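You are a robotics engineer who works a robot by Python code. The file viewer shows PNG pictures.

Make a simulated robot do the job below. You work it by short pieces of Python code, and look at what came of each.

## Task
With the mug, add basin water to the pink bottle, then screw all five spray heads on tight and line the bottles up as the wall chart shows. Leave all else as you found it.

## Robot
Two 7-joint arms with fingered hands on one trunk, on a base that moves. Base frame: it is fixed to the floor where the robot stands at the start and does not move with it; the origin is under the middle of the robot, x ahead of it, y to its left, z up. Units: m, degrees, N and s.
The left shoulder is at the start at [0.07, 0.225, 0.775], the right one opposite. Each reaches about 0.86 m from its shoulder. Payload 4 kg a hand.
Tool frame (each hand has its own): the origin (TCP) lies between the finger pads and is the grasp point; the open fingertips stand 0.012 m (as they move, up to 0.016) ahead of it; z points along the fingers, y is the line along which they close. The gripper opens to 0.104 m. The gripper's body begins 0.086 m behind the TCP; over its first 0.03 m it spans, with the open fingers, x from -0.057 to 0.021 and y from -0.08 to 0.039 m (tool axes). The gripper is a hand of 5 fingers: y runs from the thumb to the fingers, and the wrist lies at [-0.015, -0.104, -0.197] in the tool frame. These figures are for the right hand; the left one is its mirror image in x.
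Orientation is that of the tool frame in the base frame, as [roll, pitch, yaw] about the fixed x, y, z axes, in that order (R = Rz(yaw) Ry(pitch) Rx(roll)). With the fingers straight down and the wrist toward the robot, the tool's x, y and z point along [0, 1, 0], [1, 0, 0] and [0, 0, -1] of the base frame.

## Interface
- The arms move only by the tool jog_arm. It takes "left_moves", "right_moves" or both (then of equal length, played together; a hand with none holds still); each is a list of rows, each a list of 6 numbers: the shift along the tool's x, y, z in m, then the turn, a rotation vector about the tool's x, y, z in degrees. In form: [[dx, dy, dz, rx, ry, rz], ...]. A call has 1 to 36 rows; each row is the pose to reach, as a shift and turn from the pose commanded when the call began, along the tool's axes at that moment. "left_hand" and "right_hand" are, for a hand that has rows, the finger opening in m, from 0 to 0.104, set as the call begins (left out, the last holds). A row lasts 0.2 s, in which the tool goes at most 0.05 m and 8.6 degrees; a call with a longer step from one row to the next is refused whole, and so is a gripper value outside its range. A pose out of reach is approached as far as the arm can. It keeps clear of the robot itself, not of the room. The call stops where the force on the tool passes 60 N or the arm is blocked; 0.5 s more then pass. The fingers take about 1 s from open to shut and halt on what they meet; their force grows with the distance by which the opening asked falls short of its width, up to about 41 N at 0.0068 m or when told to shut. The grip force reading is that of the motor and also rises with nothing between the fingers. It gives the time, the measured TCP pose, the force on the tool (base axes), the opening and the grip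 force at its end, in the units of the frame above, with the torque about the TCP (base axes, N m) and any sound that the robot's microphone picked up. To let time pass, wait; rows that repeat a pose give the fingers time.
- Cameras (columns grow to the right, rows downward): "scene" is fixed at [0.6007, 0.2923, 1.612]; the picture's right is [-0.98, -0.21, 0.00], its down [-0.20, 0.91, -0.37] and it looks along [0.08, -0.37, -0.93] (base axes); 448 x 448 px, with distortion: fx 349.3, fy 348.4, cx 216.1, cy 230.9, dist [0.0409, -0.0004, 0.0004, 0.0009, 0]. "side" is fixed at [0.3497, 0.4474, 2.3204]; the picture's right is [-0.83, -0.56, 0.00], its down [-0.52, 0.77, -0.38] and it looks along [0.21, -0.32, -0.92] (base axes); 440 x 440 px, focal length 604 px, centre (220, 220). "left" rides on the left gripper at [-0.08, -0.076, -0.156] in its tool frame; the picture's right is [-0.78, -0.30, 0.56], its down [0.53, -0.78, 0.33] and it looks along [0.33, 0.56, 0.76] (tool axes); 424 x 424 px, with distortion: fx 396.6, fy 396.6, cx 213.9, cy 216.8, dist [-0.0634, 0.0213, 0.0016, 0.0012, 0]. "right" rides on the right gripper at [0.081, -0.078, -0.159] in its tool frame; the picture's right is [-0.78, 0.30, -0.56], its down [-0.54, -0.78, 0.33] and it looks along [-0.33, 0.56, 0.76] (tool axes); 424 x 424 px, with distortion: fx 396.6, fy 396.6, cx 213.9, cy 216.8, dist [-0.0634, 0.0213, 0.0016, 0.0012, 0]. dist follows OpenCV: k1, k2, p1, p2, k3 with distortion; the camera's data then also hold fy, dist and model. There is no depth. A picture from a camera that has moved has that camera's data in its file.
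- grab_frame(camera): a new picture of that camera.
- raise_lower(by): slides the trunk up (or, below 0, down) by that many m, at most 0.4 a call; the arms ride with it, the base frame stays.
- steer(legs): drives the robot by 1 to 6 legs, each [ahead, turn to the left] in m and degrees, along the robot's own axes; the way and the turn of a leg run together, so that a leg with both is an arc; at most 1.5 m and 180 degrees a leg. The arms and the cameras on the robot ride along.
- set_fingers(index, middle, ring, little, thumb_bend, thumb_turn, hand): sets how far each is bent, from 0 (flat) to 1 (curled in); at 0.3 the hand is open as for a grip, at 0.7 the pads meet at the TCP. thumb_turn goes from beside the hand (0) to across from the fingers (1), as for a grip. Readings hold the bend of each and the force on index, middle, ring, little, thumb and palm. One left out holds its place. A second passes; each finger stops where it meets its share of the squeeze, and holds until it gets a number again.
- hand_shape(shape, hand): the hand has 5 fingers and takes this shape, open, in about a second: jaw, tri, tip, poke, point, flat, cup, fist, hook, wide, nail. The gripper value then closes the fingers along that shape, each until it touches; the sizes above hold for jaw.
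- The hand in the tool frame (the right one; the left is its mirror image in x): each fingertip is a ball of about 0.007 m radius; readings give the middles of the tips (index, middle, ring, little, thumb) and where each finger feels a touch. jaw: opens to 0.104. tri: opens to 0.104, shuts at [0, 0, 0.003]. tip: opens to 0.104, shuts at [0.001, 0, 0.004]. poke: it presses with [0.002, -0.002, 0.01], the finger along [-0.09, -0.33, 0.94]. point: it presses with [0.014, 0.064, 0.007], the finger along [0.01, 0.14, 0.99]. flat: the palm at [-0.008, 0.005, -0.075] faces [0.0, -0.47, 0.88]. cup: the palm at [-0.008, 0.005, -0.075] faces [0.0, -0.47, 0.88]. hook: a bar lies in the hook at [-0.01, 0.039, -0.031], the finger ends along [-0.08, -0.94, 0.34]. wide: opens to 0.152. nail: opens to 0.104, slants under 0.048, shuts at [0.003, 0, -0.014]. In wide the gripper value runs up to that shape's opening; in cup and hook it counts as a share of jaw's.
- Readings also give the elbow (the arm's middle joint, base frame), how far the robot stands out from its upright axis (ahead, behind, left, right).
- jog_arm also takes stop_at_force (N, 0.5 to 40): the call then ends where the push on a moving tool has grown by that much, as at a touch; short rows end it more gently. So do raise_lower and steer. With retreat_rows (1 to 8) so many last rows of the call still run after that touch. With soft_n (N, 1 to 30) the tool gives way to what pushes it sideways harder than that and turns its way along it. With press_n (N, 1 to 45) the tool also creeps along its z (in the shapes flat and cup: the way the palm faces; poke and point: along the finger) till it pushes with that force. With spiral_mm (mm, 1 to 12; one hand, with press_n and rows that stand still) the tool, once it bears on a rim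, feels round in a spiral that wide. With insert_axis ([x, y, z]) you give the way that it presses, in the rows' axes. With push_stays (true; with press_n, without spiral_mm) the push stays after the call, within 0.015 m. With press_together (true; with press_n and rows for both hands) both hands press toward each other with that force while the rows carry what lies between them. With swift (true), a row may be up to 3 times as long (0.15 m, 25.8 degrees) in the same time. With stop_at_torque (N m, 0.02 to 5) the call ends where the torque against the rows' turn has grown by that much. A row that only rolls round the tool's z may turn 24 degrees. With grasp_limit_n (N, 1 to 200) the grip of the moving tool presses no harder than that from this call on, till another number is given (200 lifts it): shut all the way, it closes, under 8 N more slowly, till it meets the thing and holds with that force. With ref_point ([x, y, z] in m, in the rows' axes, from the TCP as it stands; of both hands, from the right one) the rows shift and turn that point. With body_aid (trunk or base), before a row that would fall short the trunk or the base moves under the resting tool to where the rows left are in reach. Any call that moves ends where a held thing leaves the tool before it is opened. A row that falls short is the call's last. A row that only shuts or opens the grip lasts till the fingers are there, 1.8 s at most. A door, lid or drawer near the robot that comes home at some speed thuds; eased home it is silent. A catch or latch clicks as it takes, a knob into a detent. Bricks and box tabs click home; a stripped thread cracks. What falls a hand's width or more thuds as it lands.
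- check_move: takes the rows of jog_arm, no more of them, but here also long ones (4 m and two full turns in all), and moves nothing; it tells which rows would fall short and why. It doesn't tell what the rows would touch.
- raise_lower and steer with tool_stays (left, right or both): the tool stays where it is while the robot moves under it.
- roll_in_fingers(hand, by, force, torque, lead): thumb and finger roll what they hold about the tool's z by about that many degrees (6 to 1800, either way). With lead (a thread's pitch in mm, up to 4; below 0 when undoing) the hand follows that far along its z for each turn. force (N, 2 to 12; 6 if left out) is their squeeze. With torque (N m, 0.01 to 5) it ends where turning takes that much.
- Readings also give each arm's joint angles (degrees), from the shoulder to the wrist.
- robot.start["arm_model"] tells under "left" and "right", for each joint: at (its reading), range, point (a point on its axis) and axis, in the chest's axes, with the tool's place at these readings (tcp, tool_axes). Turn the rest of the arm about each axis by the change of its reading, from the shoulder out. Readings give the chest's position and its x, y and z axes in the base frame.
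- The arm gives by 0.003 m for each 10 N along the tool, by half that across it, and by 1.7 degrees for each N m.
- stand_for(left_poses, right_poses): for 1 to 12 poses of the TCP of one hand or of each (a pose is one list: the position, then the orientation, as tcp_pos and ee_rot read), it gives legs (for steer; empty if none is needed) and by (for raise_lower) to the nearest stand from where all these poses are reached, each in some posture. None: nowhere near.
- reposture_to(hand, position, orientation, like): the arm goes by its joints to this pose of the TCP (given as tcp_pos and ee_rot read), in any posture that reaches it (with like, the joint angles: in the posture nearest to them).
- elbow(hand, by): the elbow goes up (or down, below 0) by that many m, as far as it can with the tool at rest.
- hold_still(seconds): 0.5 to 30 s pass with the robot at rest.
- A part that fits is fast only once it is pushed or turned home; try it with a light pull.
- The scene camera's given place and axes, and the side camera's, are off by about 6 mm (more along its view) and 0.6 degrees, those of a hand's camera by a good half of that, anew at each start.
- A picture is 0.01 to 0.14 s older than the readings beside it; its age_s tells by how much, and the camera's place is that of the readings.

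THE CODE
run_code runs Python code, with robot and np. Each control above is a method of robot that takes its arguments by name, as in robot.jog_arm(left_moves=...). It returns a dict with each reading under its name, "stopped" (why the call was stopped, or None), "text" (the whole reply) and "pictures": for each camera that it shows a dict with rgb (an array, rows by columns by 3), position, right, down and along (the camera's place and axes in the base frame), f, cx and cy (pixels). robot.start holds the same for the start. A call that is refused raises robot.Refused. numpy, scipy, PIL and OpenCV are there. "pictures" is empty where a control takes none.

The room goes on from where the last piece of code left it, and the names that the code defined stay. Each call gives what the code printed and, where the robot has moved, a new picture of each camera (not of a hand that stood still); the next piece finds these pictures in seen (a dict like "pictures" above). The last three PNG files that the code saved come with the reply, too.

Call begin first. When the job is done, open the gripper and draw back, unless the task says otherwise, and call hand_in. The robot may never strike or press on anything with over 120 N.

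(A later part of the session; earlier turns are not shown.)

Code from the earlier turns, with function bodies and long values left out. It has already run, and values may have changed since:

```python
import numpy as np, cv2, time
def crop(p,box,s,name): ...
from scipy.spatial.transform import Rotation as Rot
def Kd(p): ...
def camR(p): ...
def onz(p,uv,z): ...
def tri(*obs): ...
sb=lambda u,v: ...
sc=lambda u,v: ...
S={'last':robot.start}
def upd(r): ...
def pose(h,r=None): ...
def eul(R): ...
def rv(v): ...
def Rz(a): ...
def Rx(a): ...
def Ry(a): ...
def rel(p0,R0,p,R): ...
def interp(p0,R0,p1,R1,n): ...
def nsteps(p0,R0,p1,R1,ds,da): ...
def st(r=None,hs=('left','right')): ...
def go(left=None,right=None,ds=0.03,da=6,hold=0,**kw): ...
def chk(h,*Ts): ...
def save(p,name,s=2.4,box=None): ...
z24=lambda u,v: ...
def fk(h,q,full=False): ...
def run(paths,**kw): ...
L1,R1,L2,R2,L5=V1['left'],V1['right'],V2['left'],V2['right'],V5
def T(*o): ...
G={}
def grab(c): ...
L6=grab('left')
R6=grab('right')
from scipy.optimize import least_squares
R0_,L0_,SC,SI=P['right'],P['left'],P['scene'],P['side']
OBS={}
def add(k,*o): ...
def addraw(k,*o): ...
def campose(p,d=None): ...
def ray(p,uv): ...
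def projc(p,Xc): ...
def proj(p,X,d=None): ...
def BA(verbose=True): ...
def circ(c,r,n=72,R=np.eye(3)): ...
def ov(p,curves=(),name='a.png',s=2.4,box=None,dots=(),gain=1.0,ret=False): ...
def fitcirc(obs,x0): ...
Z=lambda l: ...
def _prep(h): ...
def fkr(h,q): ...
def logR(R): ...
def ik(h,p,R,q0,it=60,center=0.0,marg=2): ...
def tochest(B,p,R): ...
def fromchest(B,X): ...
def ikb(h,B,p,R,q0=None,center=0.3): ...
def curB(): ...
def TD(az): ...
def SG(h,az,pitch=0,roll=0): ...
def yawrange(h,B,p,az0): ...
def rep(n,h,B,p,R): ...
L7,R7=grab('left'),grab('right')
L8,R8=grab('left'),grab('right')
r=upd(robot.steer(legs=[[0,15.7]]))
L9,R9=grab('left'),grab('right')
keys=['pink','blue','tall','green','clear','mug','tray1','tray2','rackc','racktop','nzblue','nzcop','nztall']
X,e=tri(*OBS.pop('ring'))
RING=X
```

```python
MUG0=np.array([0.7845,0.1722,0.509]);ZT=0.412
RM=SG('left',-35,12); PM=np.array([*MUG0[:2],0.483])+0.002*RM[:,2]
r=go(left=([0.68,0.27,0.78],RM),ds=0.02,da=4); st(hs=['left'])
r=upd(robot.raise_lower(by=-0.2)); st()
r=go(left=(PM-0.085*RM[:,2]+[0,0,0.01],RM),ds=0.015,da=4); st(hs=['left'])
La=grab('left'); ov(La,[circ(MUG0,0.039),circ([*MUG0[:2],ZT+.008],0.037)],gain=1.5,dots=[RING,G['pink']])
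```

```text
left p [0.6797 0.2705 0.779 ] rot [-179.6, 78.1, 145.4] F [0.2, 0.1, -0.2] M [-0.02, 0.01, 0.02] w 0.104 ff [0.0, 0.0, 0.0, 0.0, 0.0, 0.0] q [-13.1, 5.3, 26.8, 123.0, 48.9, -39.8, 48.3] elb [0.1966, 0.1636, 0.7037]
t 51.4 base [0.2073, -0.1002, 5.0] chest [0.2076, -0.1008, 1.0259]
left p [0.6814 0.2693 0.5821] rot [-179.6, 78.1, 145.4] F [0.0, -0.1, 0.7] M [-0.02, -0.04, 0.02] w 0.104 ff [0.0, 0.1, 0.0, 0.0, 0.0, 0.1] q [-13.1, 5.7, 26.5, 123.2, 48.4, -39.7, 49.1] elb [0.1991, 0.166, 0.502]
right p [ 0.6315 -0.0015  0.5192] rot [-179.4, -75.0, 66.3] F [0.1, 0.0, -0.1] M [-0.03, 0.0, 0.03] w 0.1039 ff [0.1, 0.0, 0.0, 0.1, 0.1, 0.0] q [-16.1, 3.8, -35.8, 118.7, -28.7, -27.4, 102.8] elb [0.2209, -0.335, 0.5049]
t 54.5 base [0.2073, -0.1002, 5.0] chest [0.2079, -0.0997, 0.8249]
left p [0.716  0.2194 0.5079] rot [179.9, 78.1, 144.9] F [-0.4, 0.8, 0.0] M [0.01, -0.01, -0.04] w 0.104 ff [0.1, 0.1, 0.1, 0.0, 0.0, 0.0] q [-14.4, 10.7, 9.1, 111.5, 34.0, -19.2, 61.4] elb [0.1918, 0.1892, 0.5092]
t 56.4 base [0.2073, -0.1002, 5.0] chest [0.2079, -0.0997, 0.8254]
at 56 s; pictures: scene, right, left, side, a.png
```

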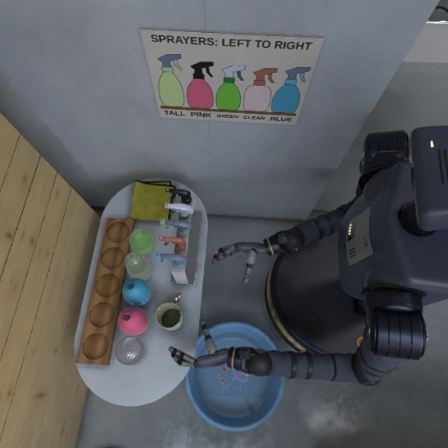

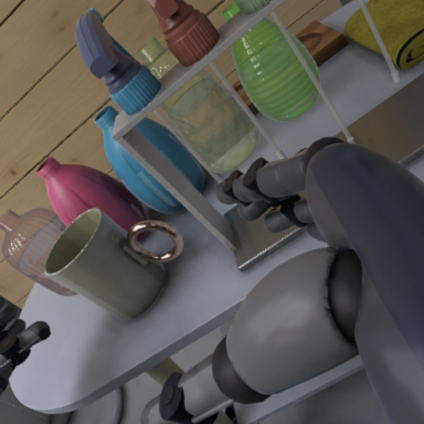

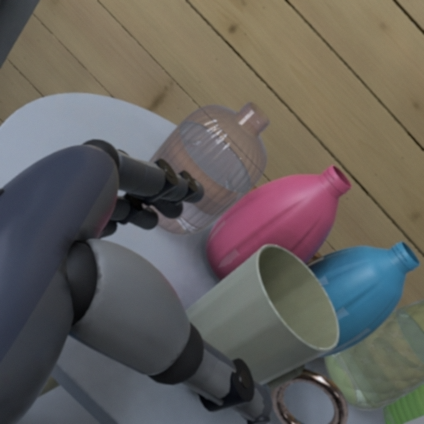

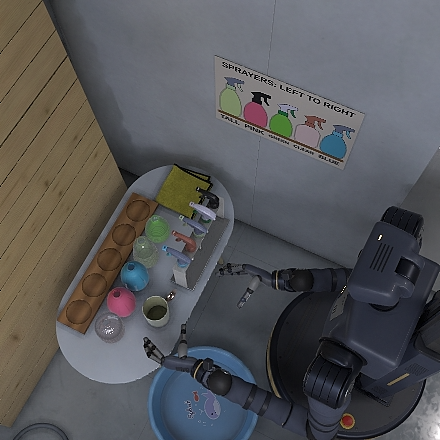

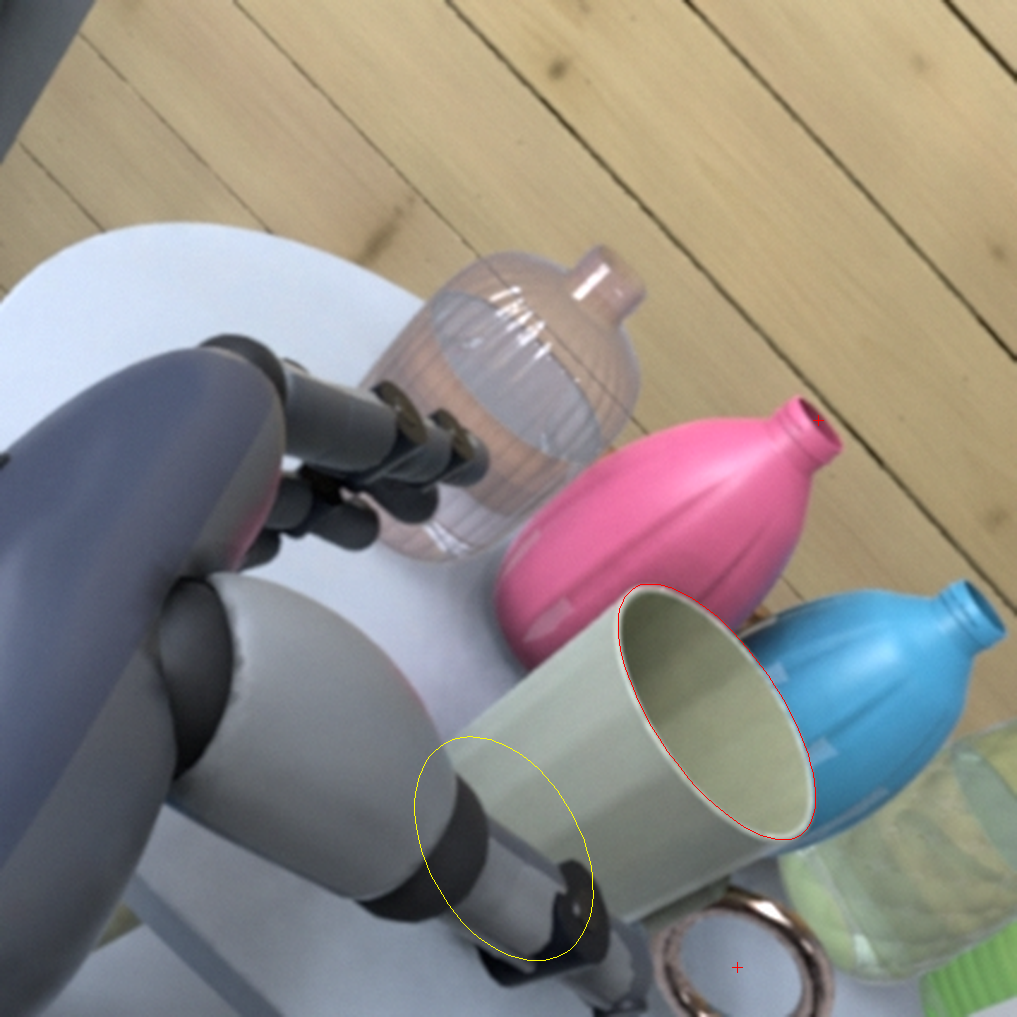

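```python
Ra=grab('right')
add('pink',(La,(820,424)));add('blue',(La,(985,604)));add('clear',(La,(624,268)))
OBS['clear']=[OBS['clear'][0]]+OBS['clear'][3:]
addraw('clear',(R9,(122.5,297)))
for k in ('pink','blue','clear'): print(k,tri(*OBS[k]))
print('table edge',[onz(L9,uv,ZT)[:2] for uv in [(223,260),(240,335),(290,378),(350,392),(420,372)]])
r=go(left=(PM,RM),ds=0.008,stop_at_force=5); st(hs=['left'])
def grip(h,w,n=3,**kw):
    r=upd(robot.jog_arm(**{h+'_moves':[[0]*6]*n,h+'_hand':w},**kw)); 
    print(h,'w',r[h+'_gripper_width'],'f',r[h+'_finger_force'],r[h+'_finger forces'],'F',r[h+'_force'],'M',r[h+'_moment'],'tips',r[h+'_fingertips']); return r
if not r['stopped']:
    r=grip('left',0.0,grasp_limit_n=25); print(r['text'])
```

```text
pink (array([0.8973, 0.2091, 0.5556]), [0.0003, 0.0013, 0.0014, 0.0007, 0.0021, 0.0005, 0.0009, 0.0002, 0.0009, 0.0013])
blue (array([0.9141, 0.1173, 0.5545]), [0.0013, 0.0021, 0.0014, 0.0006, 0.0008, 0.0018, 0.0013, 0.0005, 0.0005, 0.0007, 0.0009, 0.0001])
clear (array([0.8751, 0.2931, 0.5432]), [0.0013, 0.0015, 0.0012, 0.0027])
table edge [array([0.9603, 0.4341]), array([0.8214, 0.4402]), array([0.7328, 0.3778]), array([0.6902, 0.2994]), array([0.6872, 0.2041])]
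left p [0.7851 0.1711 0.4824] rot [179.0, 77.8, 144.1] F [-0.5, 0.2, -0.1] M [0.02, 0.0, 0.05] w 0.104 ff [0.0, 0.1, 0.1, 0.0, 0.1, 0.0] q [-2.9, 1.9, 5.0, 98.9, 26.5, -17.3, 57.8] elb [0.2576, 0.141, 0.4955]
t 60.3 base [0.2073, -0.1002, 5.0] chest [0.208, -0.0997, 0.8254]
left w 0.0689 f 25.2 [13.8, 6.6, 3.6, 0.0, 23.7, 0.0] F [0.5, -0.6, 0.1] M [0.06, -0.05, -0.02] tips [[-0.0046, 0.0427, 0.0038], [0.0109, 0.0437, 0.0037], [0.0279, 0.0417, 0.0], [0.0436, 0.0399, -0.0118], [-0.0008, -0.0419, 0.0032]]
t: 62.3
left_tcp_pos: [0.7849, 0.1713, 0.4825]
left_ee_rot: [178.8, 77.6, 144.1]
left_force: [0.5, -0.6, 0.1]
left_mean force: [-0.01, 0.08, 0.14]
left_moment: [0.06, -0.05, -0.02]
left_gripper_width: 0.0689
left_finger_force: 25.2
left_shape: jaw
left_bend: [0.42, 0.42, 0.43, 0.47, 0.46, 0.99]
left_finger forces: [13.8, 6.6, 3.6, 0.0, 23.7, 0.0]
left_fingertips: [[-0.0046, 0.0427, 0.0038], [0.0109, 0.0437, 0.0037], [0.0279, 0.0417, 0.0], [0.0436, 0.0399, -0.0118], [-0.0008, -0.0419, 0.0032]]
left_touch: [[-0.0059, 0.0401, 0.0032], [0.0105, 0.039, 0.0024], [0.0268, 0.0384, 0.0016], -, [-0.0009, -0.0369, 0.0044]]
left_joint angles: [-2.9, 1.9, 5.0, 98.9, 26.5, -17.3, 57.8]
left_elbow: [0.2557, 0.1452, 0.497]
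right_tcp_pos: [0.6311, -0.001, 0.5187]
right_ee_rot: [-179.4, -75.0, 66.3]
right_force: [-0.6, -0.1, 0.8]
right_mean force: [-0.05, 0.0, 0.03]
right_moment: [0.01, -0.02, 0.0]
right_gripper_width: 0.1039
right_finger_force: 0.0
right_shape: jaw
right_bend: [0.3, 0.3, 0.3, 0.3, 0.3, 0.97]
right_finger forces: [0.0, 0.1, 0.1, 0.0, 0.0, 0.0]
right_fingertips: [[0.0058, 0.0584, 0.0034], [-0.0111, 0.0593, 0.0043], [-0.0279, 0.0589, 0.0002], [-0.0431, 0.0568, -0.019], [0.0001, -0.0594, 0.0014]]
right_joint angles: [-16.2, 3.7, -35.8, 118.6, -28.8, -27.1, 102.9]
right_elbow: [0.2224, -0.3343, 0.5063]
left joints allow a turn about the tool's z of: [310.0, -20.0]
trunk travel left (down, up): [-0.321, 0.619]
robot x, y, heading: [0.2073, -0.1002, 5.0]
stands out: [0.642, 0.27, 0.314, 0.308]
chest position: [0.2079, -0.0998, 0.8254]
chest axes: [[0.9959, 0.0907, -0.0001], [-0.0907, 0.9959, 0.0], [0.0001, 0.0, 1.0]]
stops so far: 1
at 62 s; pictures: scene, left, side
```

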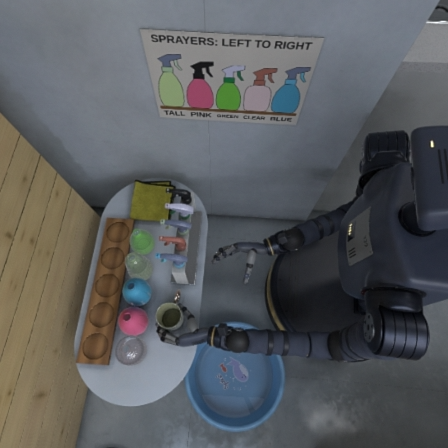

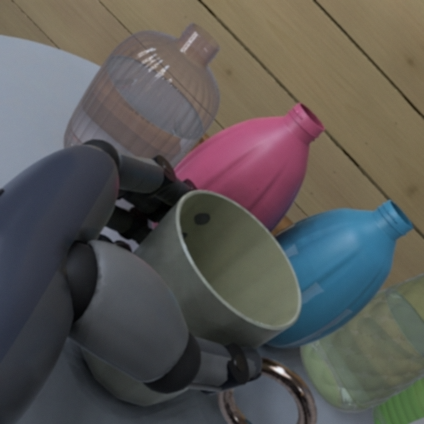

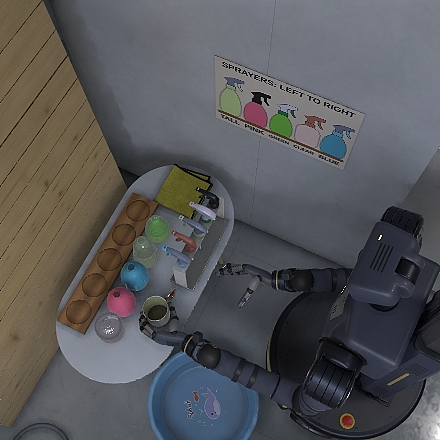

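```python
E=np.array([onz(L9,uv,ZT)[:2] for uv in [(223,260),(226,300),(240,335),(290,378),(350,392)]]+[onz(SC,sb(*uv),ZT)[:2] for uv in [(90,872),(265,945),(400,915),(483,835),(525,720)]])
s=least_squares(lambda x:np.hypot(*(E-x[:2]).T)-x[2],[.88,.26,.19]);print(s.x,s.fun)
PG,RG=pose('left'); MUG_T=(RG.T@(MUG0-PG),RG.T)   # mug rim centre and axes in the tool frame
def weigh(h,t=4):
    r=upd(robot.hold_still(seconds=t)); print(h,'mean F',r[h+'_mean force'],'M',r[h+'_moment'],'ff',r[h+'_finger forces']); return r[h+'_mean force'][2]
r=go(left=(PG+[0,0,0.03],RG),ds=0.008); weigh('left')
PARK=np.array([0.795,0.36])
d=np.r_[PARK-MUG0[:2],0]
r=go(left=(PG+[-0.03,0.08,0.03],RG),ds=0.015)
r=go(left=(PG+d+[0,0,0.012],RG),ds=0.015); st(hs=['left'])
Lb=grab('left');p,R=pose('left')
ov(Lb,[circ(p+R@MUG_T[0],0.039,R=R@MUG_T[1])],gain=1.5)
```

```text
[0.8824 0.2524 0.2002] [-0.0025 -0.0036 -0.0028 -0.0051 -0.0024  0.0046  0.0006  0.0073  0.0056 -0.0018]
left mean F [0.15, -0.16, -0.84] M [0.01, 0.02, 0.01] ff [13.1, 7.0, 4.2, 0.1, 24.2, 0.1]
!! off left [-0.0013  0.0031 -0.0025] 0.4
left p [0.7941 0.3622 0.492 ] rot [179.2, 77.9, 144.7] F [-0.4, 0.6, -0.6] M [0.02, 0.0, 0.01] w 0.0689 ff [13.3, 6.4, 3.3, 0.1, 23.0, 0.0] q [3.5, 42.9, -10.0, 82.2, 65.4, -0.5, 60.5] elb [0.2708, 0.3537, 0.5861]
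t 71.2 base [0.2073, -0.1002, 5.0] chest [0.208, -0.0997, 0.8254]
at 71 s; pictures: scene, left, side, a.png
```

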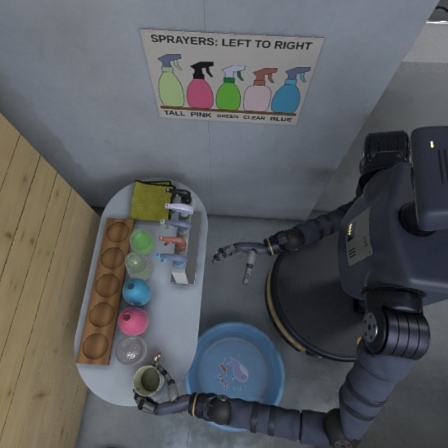

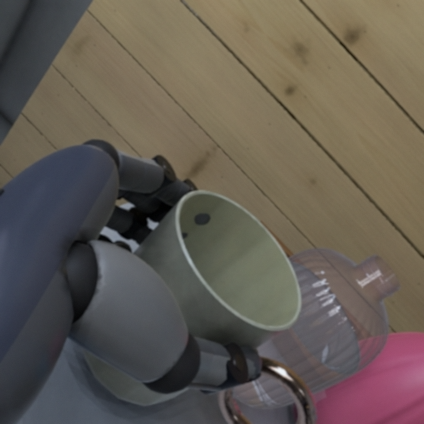

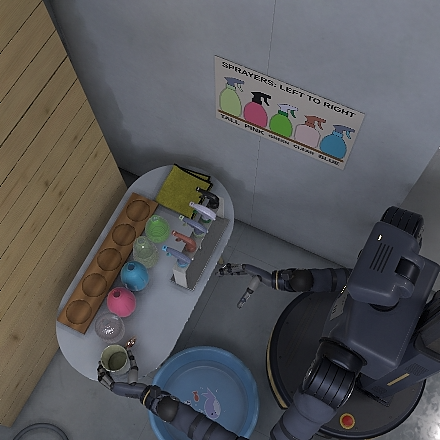

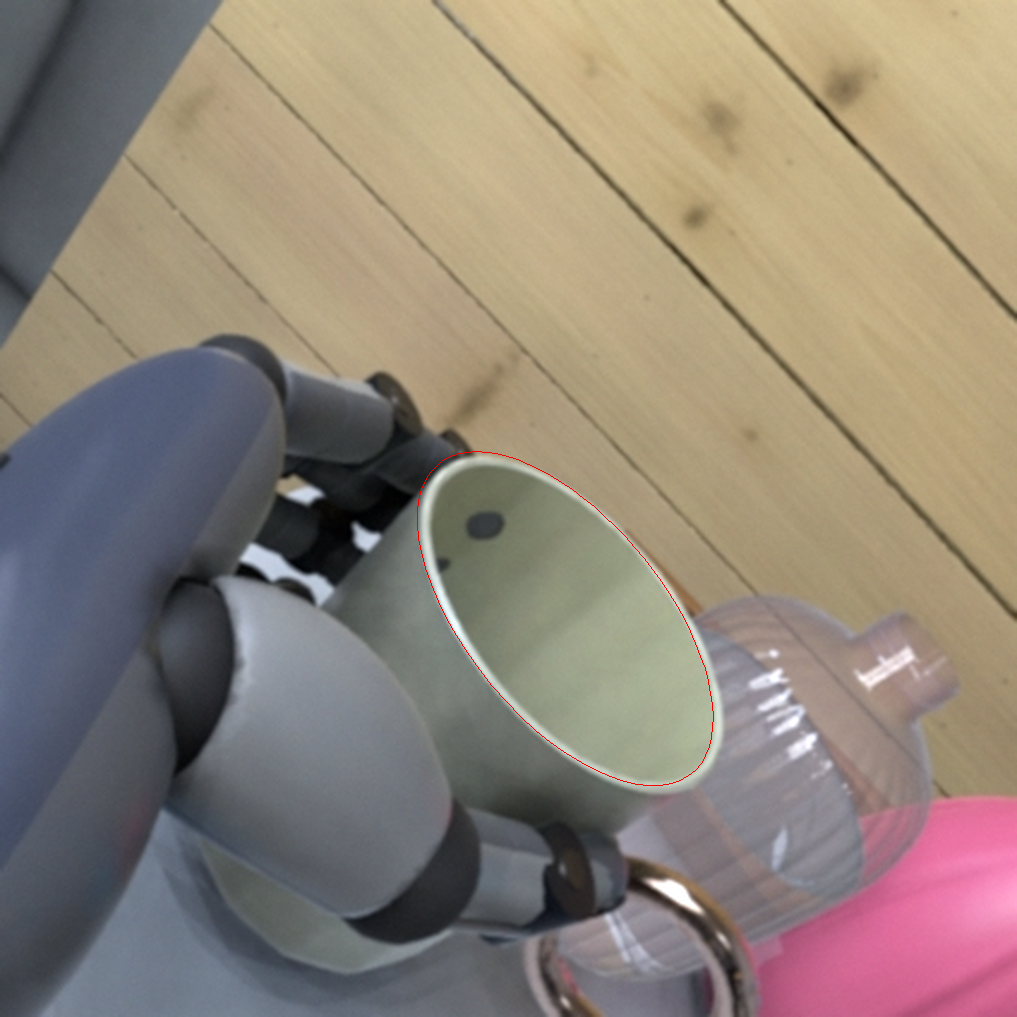

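```python
r=upd(robot.elbow(hand='left',by=-0.04)); st(hs=['left'])
r=go(left=(PG+d+[0,0,-0.004],RG),ds=0.002,stop_at_force=2.5); st(hs=['left'])
PPARK=pose('left')
r=grip('left',0.104)
r=go(left=(PPARK[0]-0.075*RG[:,2]+[0,0,0.005],RG),ds=0.012); st(hs=['left'])
Lb=grab('left'); ov(Lb,[circ(MUG0+d,0.039)],gain=1.5)
```

```text
left p [0.794  0.3619 0.4916] rot [178.6, 77.8, 144.0] F [0.0, 1.7, -0.3] M [0.0, 0.01, 0.02] w 0.0689 ff [13.1, 6.7, 3.7, 0.0, 23.5, 0.0] q [2.7, 31.7, 4.2, 82.3, 81.5, -12.5, 31.2] elb [0.2734, 0.3067, 0.5482]
t 72.5 base [0.2073, -0.1002, 5.0] chest [0.208, -0.0995, 0.8248]
STOPPED: stopped in row 7 (left hand): the force on the tool changed by as much as was asked; the commanded pose now lies on the row's line, as far along as the tool got
left p [0.7965 0.3587 0.4822] rot [178.8, 77.8, 144.4] F [1.1, 0.0, 0.0] M [0.06, 0.01, -0.01] w 0.0689 ff [12.9, 6.6, 4.1, 0.1, 23.7, 0.1] q [3.1, 30.5, 3.9, 80.4, 88.0, -12.0, 23.4] elb [0.2776, 0.303, 0.5454]
t 74.7 base [0.2073, -0.1002, 5.0] chest [0.2079, -0.0997, 0.8248]
left w 0.099 f 0.0 [0.0, 0.0, 0.1, 0.1, 0.1, 0.0] F [-0.1, 1.5, -0.2] M [0.0, 0.0, 0.04] tips [[-0.006, 0.0581, 0.0038], [0.0102, 0.0577, 0.0039], [0.0281, 0.0588, -0.0004], [0.0434, 0.0573, -0.0184], [0.0003, -0.0589, 0.0016]]
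left p [0.7357 0.3993 0.5038] rot [177.4, 77.4, 142.6] F [0.5, -0.3, -0.4] M [0.0, 0.01, 0.01] w 0.099 ff [0.1, 0.1, 0.0, 0.1, 0.1, 0.1] q [-7.3, 34.2, 14.1, 87.4, 96.0, -17.6, 19.3] elb [0.2241, 0.3199, 0.5536]
t 82.1 base [0.2073, -0.1002, 5.0] chest [0.208, -0.0996, 0.8248]
at 82 s; pictures: scene, left, side, a.png
```

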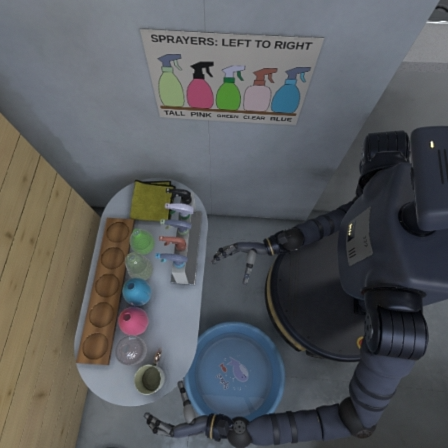

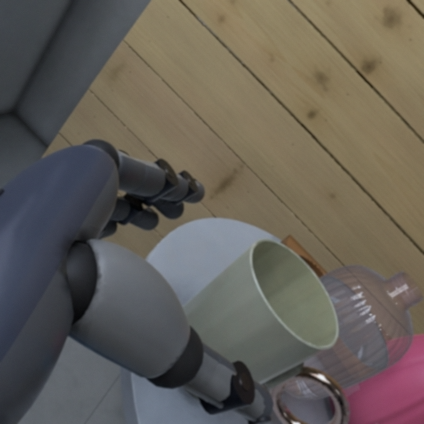

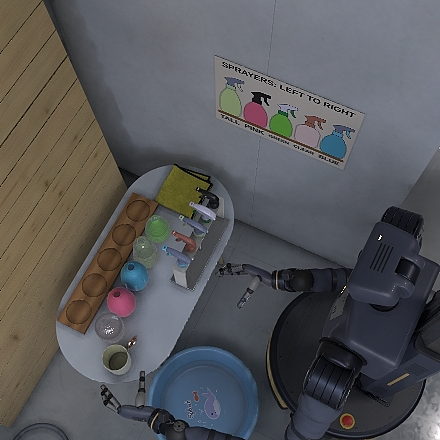

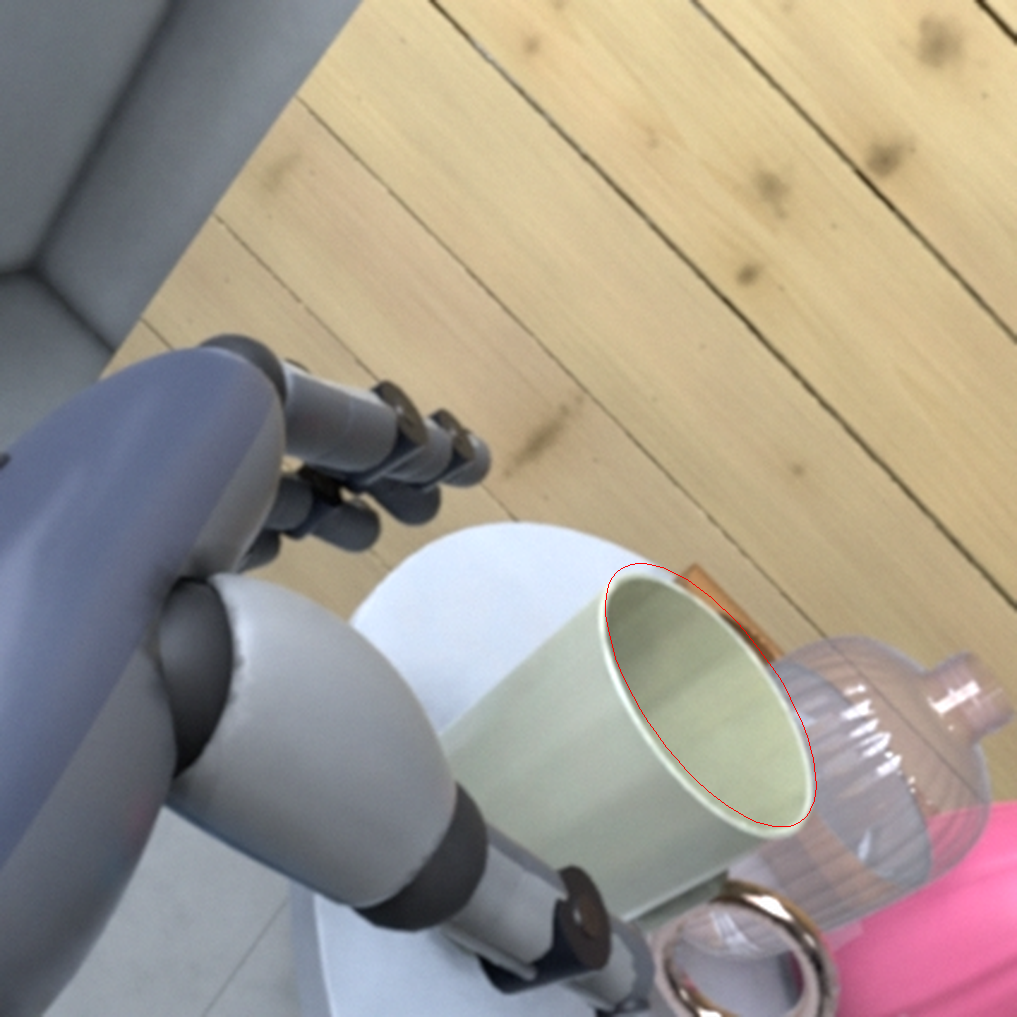

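```python
def settle(h,p,R,tol=0.0009,n=3,**kw):
    for i in range(n):
        pc,Rc=pose(h)
        if np.linalg.norm(pc-p)<tol and np.degrees(Rot.from_matrix(Rc.T@R).magnitude())<0.5: break
        r=go(**{h:(p,R)},ds=0.005,da=2,hold=1,**kw)
        if r['stopped']: break
    pc,Rc=pose(h); print('settled',h,pc-p,np.degrees(Rot.from_matrix(Rc@R.T).as_rotvec()).round(1))
def elbowok():
    r=S['last'];l=r['left_elbow'];rr=r['right_elbow']
    return not((l[1]>0.385 and l[0]<0.37 and l[2]<0.93) or rr[1]<-0.37)
def goc(h,p,R,ds=0.02,da=4,chunk=8,**kw):
    p0,R0=pose(h);p=np.array(p,float);pth=interp(p0,R0,p,R,nsteps(p0,R0,p,R,ds,da))
    for i in range(0,len(pth),chunk):
        r=run({h:pth[i:i+chunk]},**kw)
        if r['stopped']: raise RuntimeError('stopped')
        if not elbowok():
            print('elbow guard',r['left_elbow'],r['right_elbow']); hh='right' if r['right_elbow'][1]<-0.37 else 'left'
            r=upd(robot.elbow(hand=hh,by=-0.05)); print(' ->',r[hh+'_elbow'])
            if not elbowok(): raise RuntimeError('elbow')
    return r
goc('left',[0.72,0.36,0.66],RG); goc('left',[0.80,0.25,0.70],TD(8)); st(hs=['left'])
r=upd(robot.hand_shape(shape='tri',hand='left')); print(r['left_fingertips'])
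r=grip('left',0.05)
goc('left',G['pink']+[0,0,0.05],TD(8)); settle('left',G['pink']+[0,0,0.05],TD(8)); st(hs=['left'])
Lc=grab('left');Rc_=grab('right')
ov(Lc,[circ(G['pink'],0.013),circ(G['blue'],0.013),circ(G['clear'],0.013)],gain=1.5)
```

```text
elbow guard [0.2738, 0.4055, 0.6429] [0.2215, -0.335, 0.5055]
 -> [0.2957, 0.3643, 0.5927]
left p [0.8003 0.2501 0.6995] rot [179.9, -0.2, 98.1] F [-0.6, -0.1, -0.5] M [-0.02, 0.01, 0.0] w 0.099 ff [0.0, 0.0, 0.0, 0.0, 0.1, 0.0] q [60.4, 40.7, -31.0, 95.8, 44.4, -96.7, 29.1] elb [0.4711, 0.3587, 0.7108]
t 91.5 base [0.2073, -0.1002, 5.0] chest [0.2079, -0.0996, 0.8246]
[[-0.0072, 0.0577, 0.0022], [0.0084, 0.0587, 0.0044], [0.0258, -0.0081, -0.0502], [0.0366, -0.0094, -0.0563], [0.0003, -0.0589, 0.0016]]
left w 0.0502 f 0.1 [0.1, 0.0, 0.0, 0.0, 0.0, 0.0] F [-0.2, -0.3, 1.0] M [-0.02, 0.05, -0.03] tips [[-0.0092, 0.0325, 0.0045], [0.0096, 0.0318, 0.0038], [0.0246, -0.0071, -0.0549], [0.0362, -0.0089, -0.0616], [-0.0002, -0.0326, 0.0033]]
settled left [-0.0004  0.0003 -0.0001] [0.1 0.3 0. ]
left p [0.8964 0.2095 0.6057] rot [-179.7, -0.1, 98.0] F [0.2, 0.1, 1.0] M [0.01, 0.03, 0.01] w 0.0502 ff [0.1, 0.0, 0.1, 0.0, 0.0, 0.1] q [61.1, 27.0, -38.4, 72.3, 34.5, -80.3, 25.9] elb [0.5151, 0.2931, 0.6948]
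t 96.1 base [0.2073, -0.1002, 5.0] chest [0.2079, -0.0997, 0.8246]
at 96 s; pictures: scene, left, side, a.png
```

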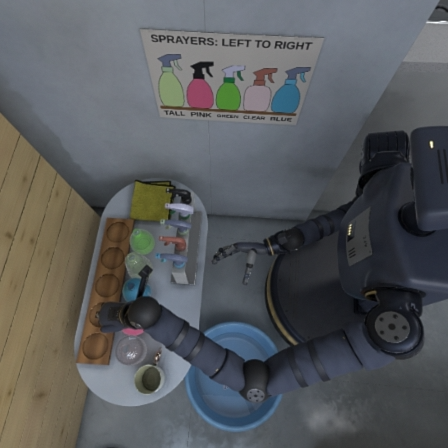

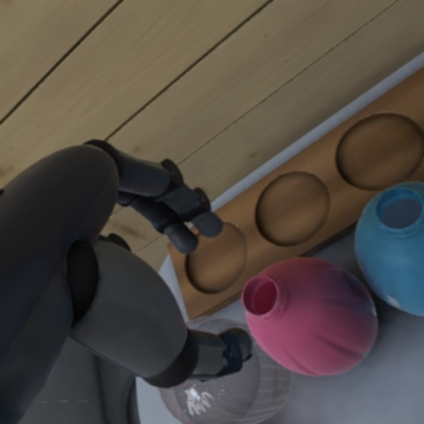

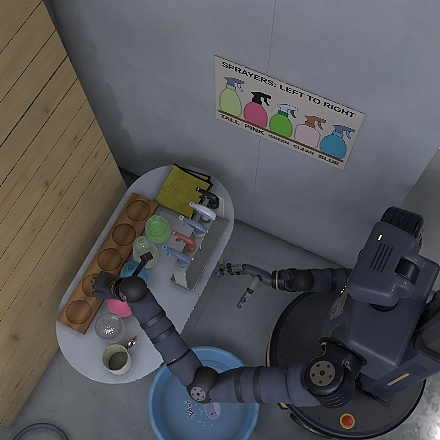

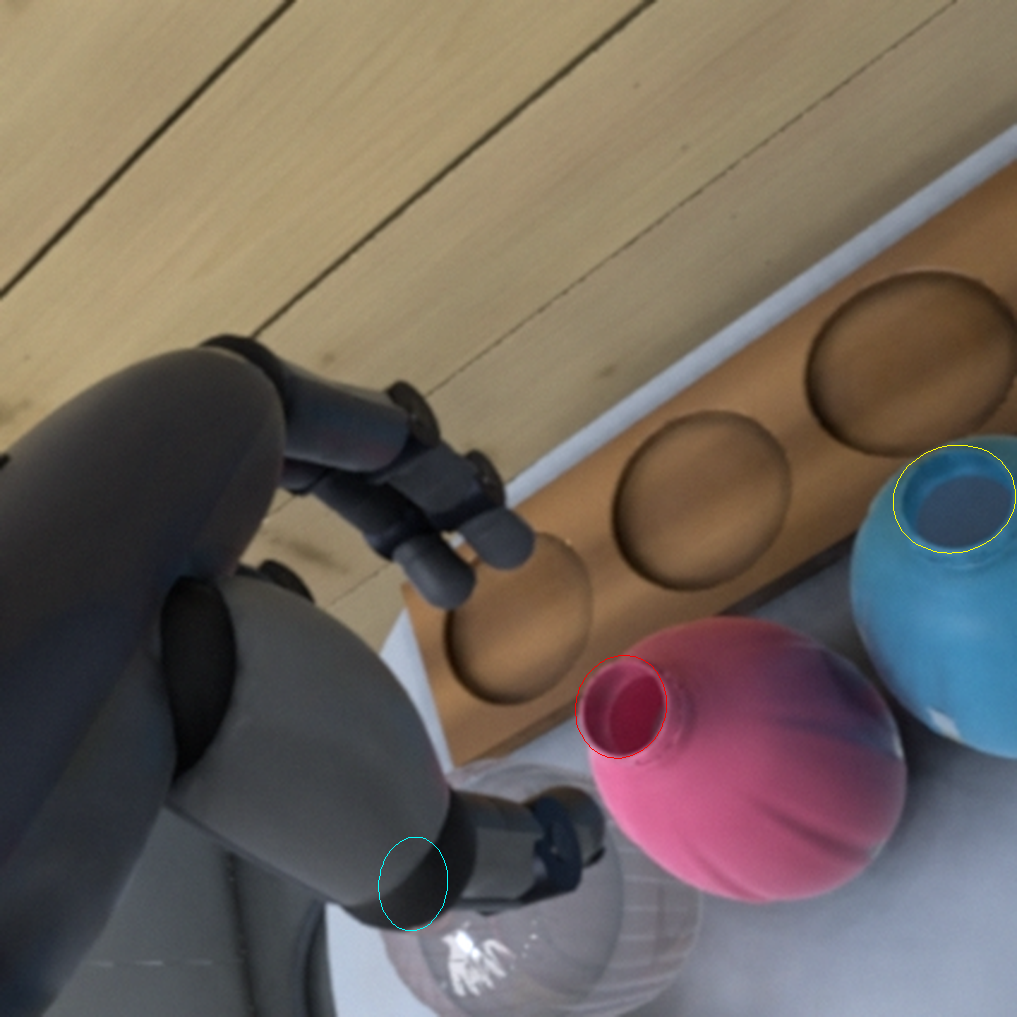

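```python
pt=G['pink']+[0.0003,-0.0003,-0.003]
r=go(left=(pt,TD(8)),ds=0.005,stop_at_force=3); settle('left',pt,TD(8))
r=grip('left',0.0,grasp_limit_n=15); print(r['left_touch'])
PN,RN=pose('left')
r=go(left=(PN+[-0.002,0,0.012],RN),ds=0.003); weigh('left')
Lc=grab('left');Rc_=grab('right');p,R=pose('left')
m=p+R@RN.T@(G['pink']-PN)
ov(Lc,[circ(m,0.013),circ(m-[0,0,0.09],0.045)],gain=1.5)
ov(Rc_,[circ(m,0.013),circ(m-[0,0,0.09],0.045),circ(m-[0,0,0.143],0.032)],gain=1.2,name='b.png',s=4,box=(0,80,250,330))
```

```text
settled left [-0.      0.0004  0.0006] [-0.3 -0.2  0.1]
left w 0.0166 f 12.3 [6.1, 5.5, 0.0, 0.0, 10.9, 0.0] F [0.3, 0.1, -0.4] M [0.02, -0.01, 0.01] tips [[-0.0094, 0.0142, 0.0049], [0.0098, 0.0132, 0.0038], [0.0253, -0.0078, -0.0623], [0.0358, -0.0084, -0.0687], [-0.0005, -0.0194, 0.0028]]
[[-0.0057, 0.0101, 0.0038], [0.0076, 0.0089, 0.0036], None, None, [-0.0019, -0.0142, 0.0028]]
left mean F [-0.01, 0.02, -2.44] M [0.01, -0.02, 0.02] ff [8.5, 7.4, 0.0, 0.1, 14.7, 0.0]
at 108 s; pictures: scene, left, side, a.png, b.png
```

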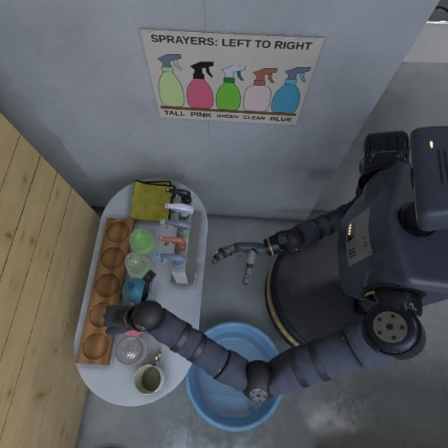

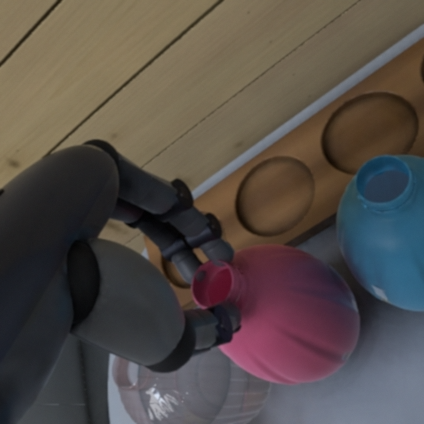

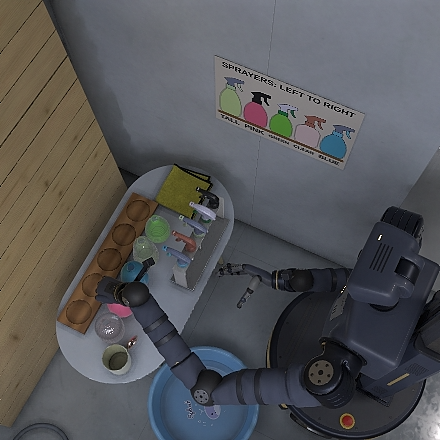

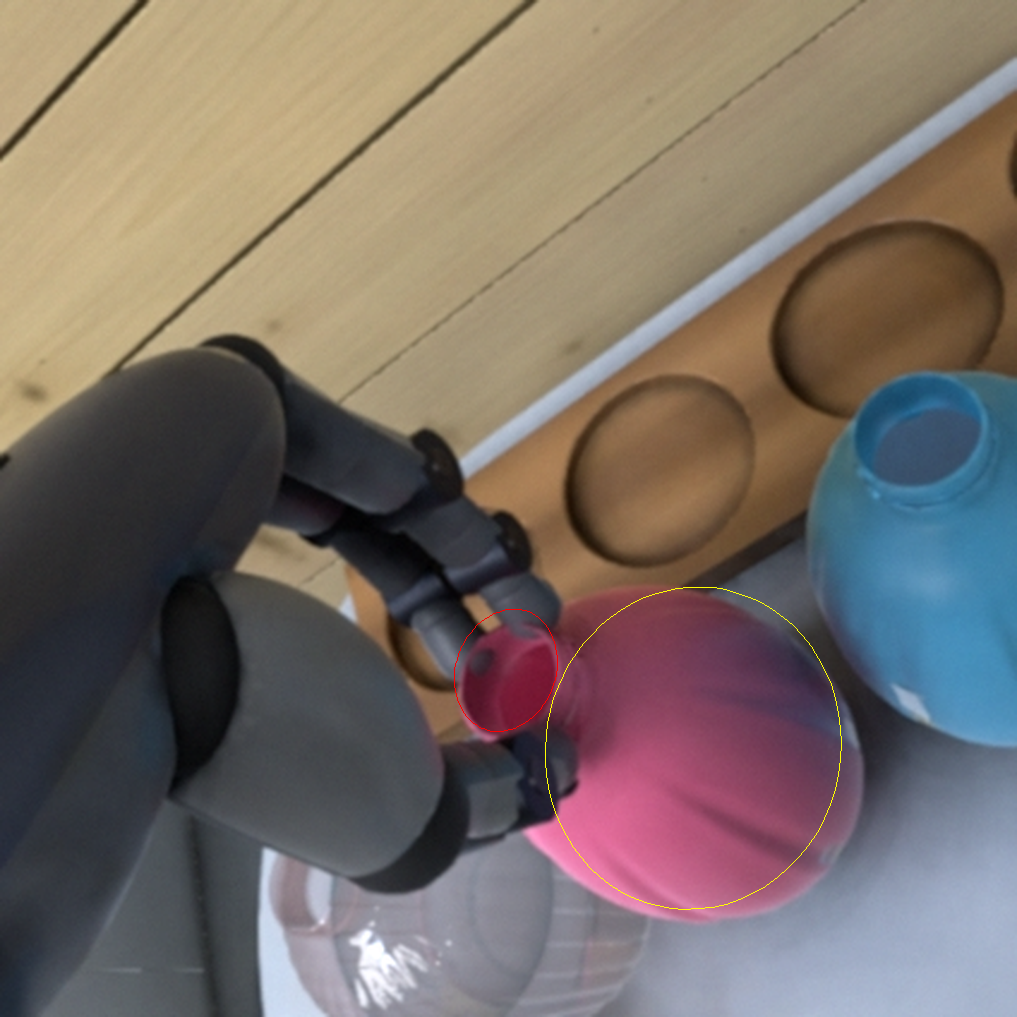

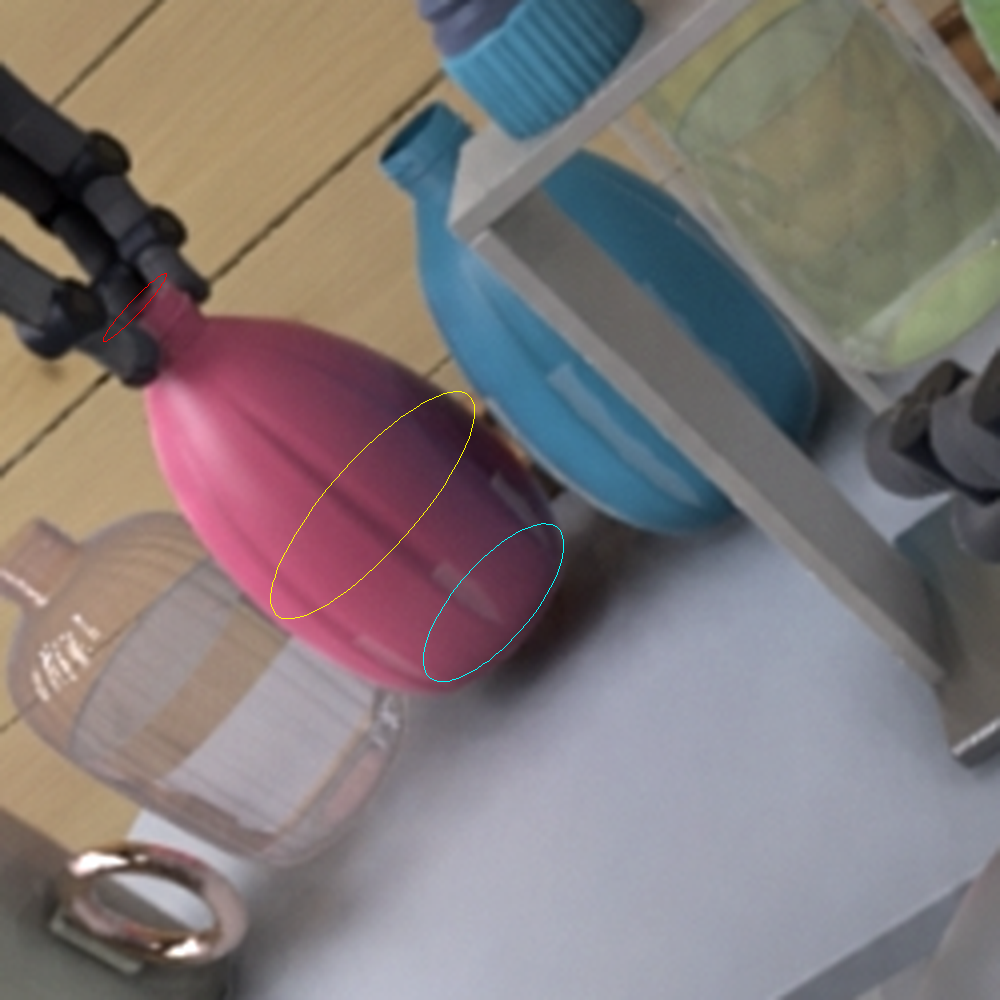

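```python
WS=np.array([0.785,0.165])
def smooth(p0,R0,p1,R1,n):
    w=Rot.from_matrix(R0.T@R1).as_rotvec();t=np.arange(1,n+1)/n;t=t*t*(3-2*t)
    return [(p0+(p1-p0)*s,R0@Rot.from_rotvec(w*s).as_matrix()) for s in t]
def gos(h,p,R,ds=0.012,da=3,**kw):
    p0,R0=pose(h);p=np.array(p,float);n=max(3,int(1.5*nsteps(p0,R0,p,R,ds,da)))
    r=run({h:smooth(p0,R0,p,R,n)},**kw)
    if r['stopped'] and 'stop_at_force' not in kw: raise RuntimeError('stopped')
    return r
gos('left',[0.81,0.195,PN[2]+0.012],RN,ds=0.01)
gos('left',[*WS,PN[2]+0.010],RN,ds=0.008)
r=go(left=([*WS,PN[2]-0.004],RN),ds=0.0015,stop_at_force=2.5); st(hs=['left']); weigh('left',1)
r=grip('left',0.05)
p,R=pose('left'); r=go(left=(p+[0,0,0.05],R),ds=0.008)
Lc=grab('left');Rc_=grab('right')
m=np.array([*WS,G['pink'][2]])
ov(Lc,[circ(m,0.013),circ(m-[0,0,0.09],0.045)],gain=1.5)
ov(Rc_,[circ(m,0.013),circ(m-[0,0,0.09],0.045),circ(m-[0,0,0.143],0.032)],gain=1.2,name='b.png',s=4,box=(0,130,250,380))
```

```text
STOPPED: stopped in row 10 (left hand): the force on the tool changed by as much as was asked; the commanded pose now lies on the row's line, as far along as the tool got
left p [0.7855 0.1641 0.5527] rot [179.8, 0.3, 98.1] F [-0.5, 0.1, -1.5] M [0.0, -0.02, 0.02] w 0.0157 ff [8.6, 6.6, 0.0, 0.1, 14.2, 0.0] q [43.5, 35.5, -38.5, 103.0, 30.3, -86.1, 41.4] elb [0.4411, 0.3296, 0.6358]
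t 114.7 base [0.2073, -0.1002, 5.0] chest [0.2081, -0.0997, 0.8251]
left mean F [-0.02, -0.24, -1.5] M [0.0, -0.02, 0.01] ff [8.7, 6.5, 0.1, 0.0, 14.0, 0.1]
left w 0.0497 f 0.0 [0.1, 0.0, 0.0, 0.1, 0.1, 0.1] F [-0.2, -0.6, -0.5] M [-0.03, 0.03, 0.02] tips [[-0.0076, 0.0319, 0.0042], [0.009, 0.0321, 0.0041], [0.0255, -0.007, -0.0561], [0.0374, -0.0075, -0.0619], [0.0003, -0.0334, 0.0028]]
at 120 s; pictures: scene, left, side, a.png, b.png
```

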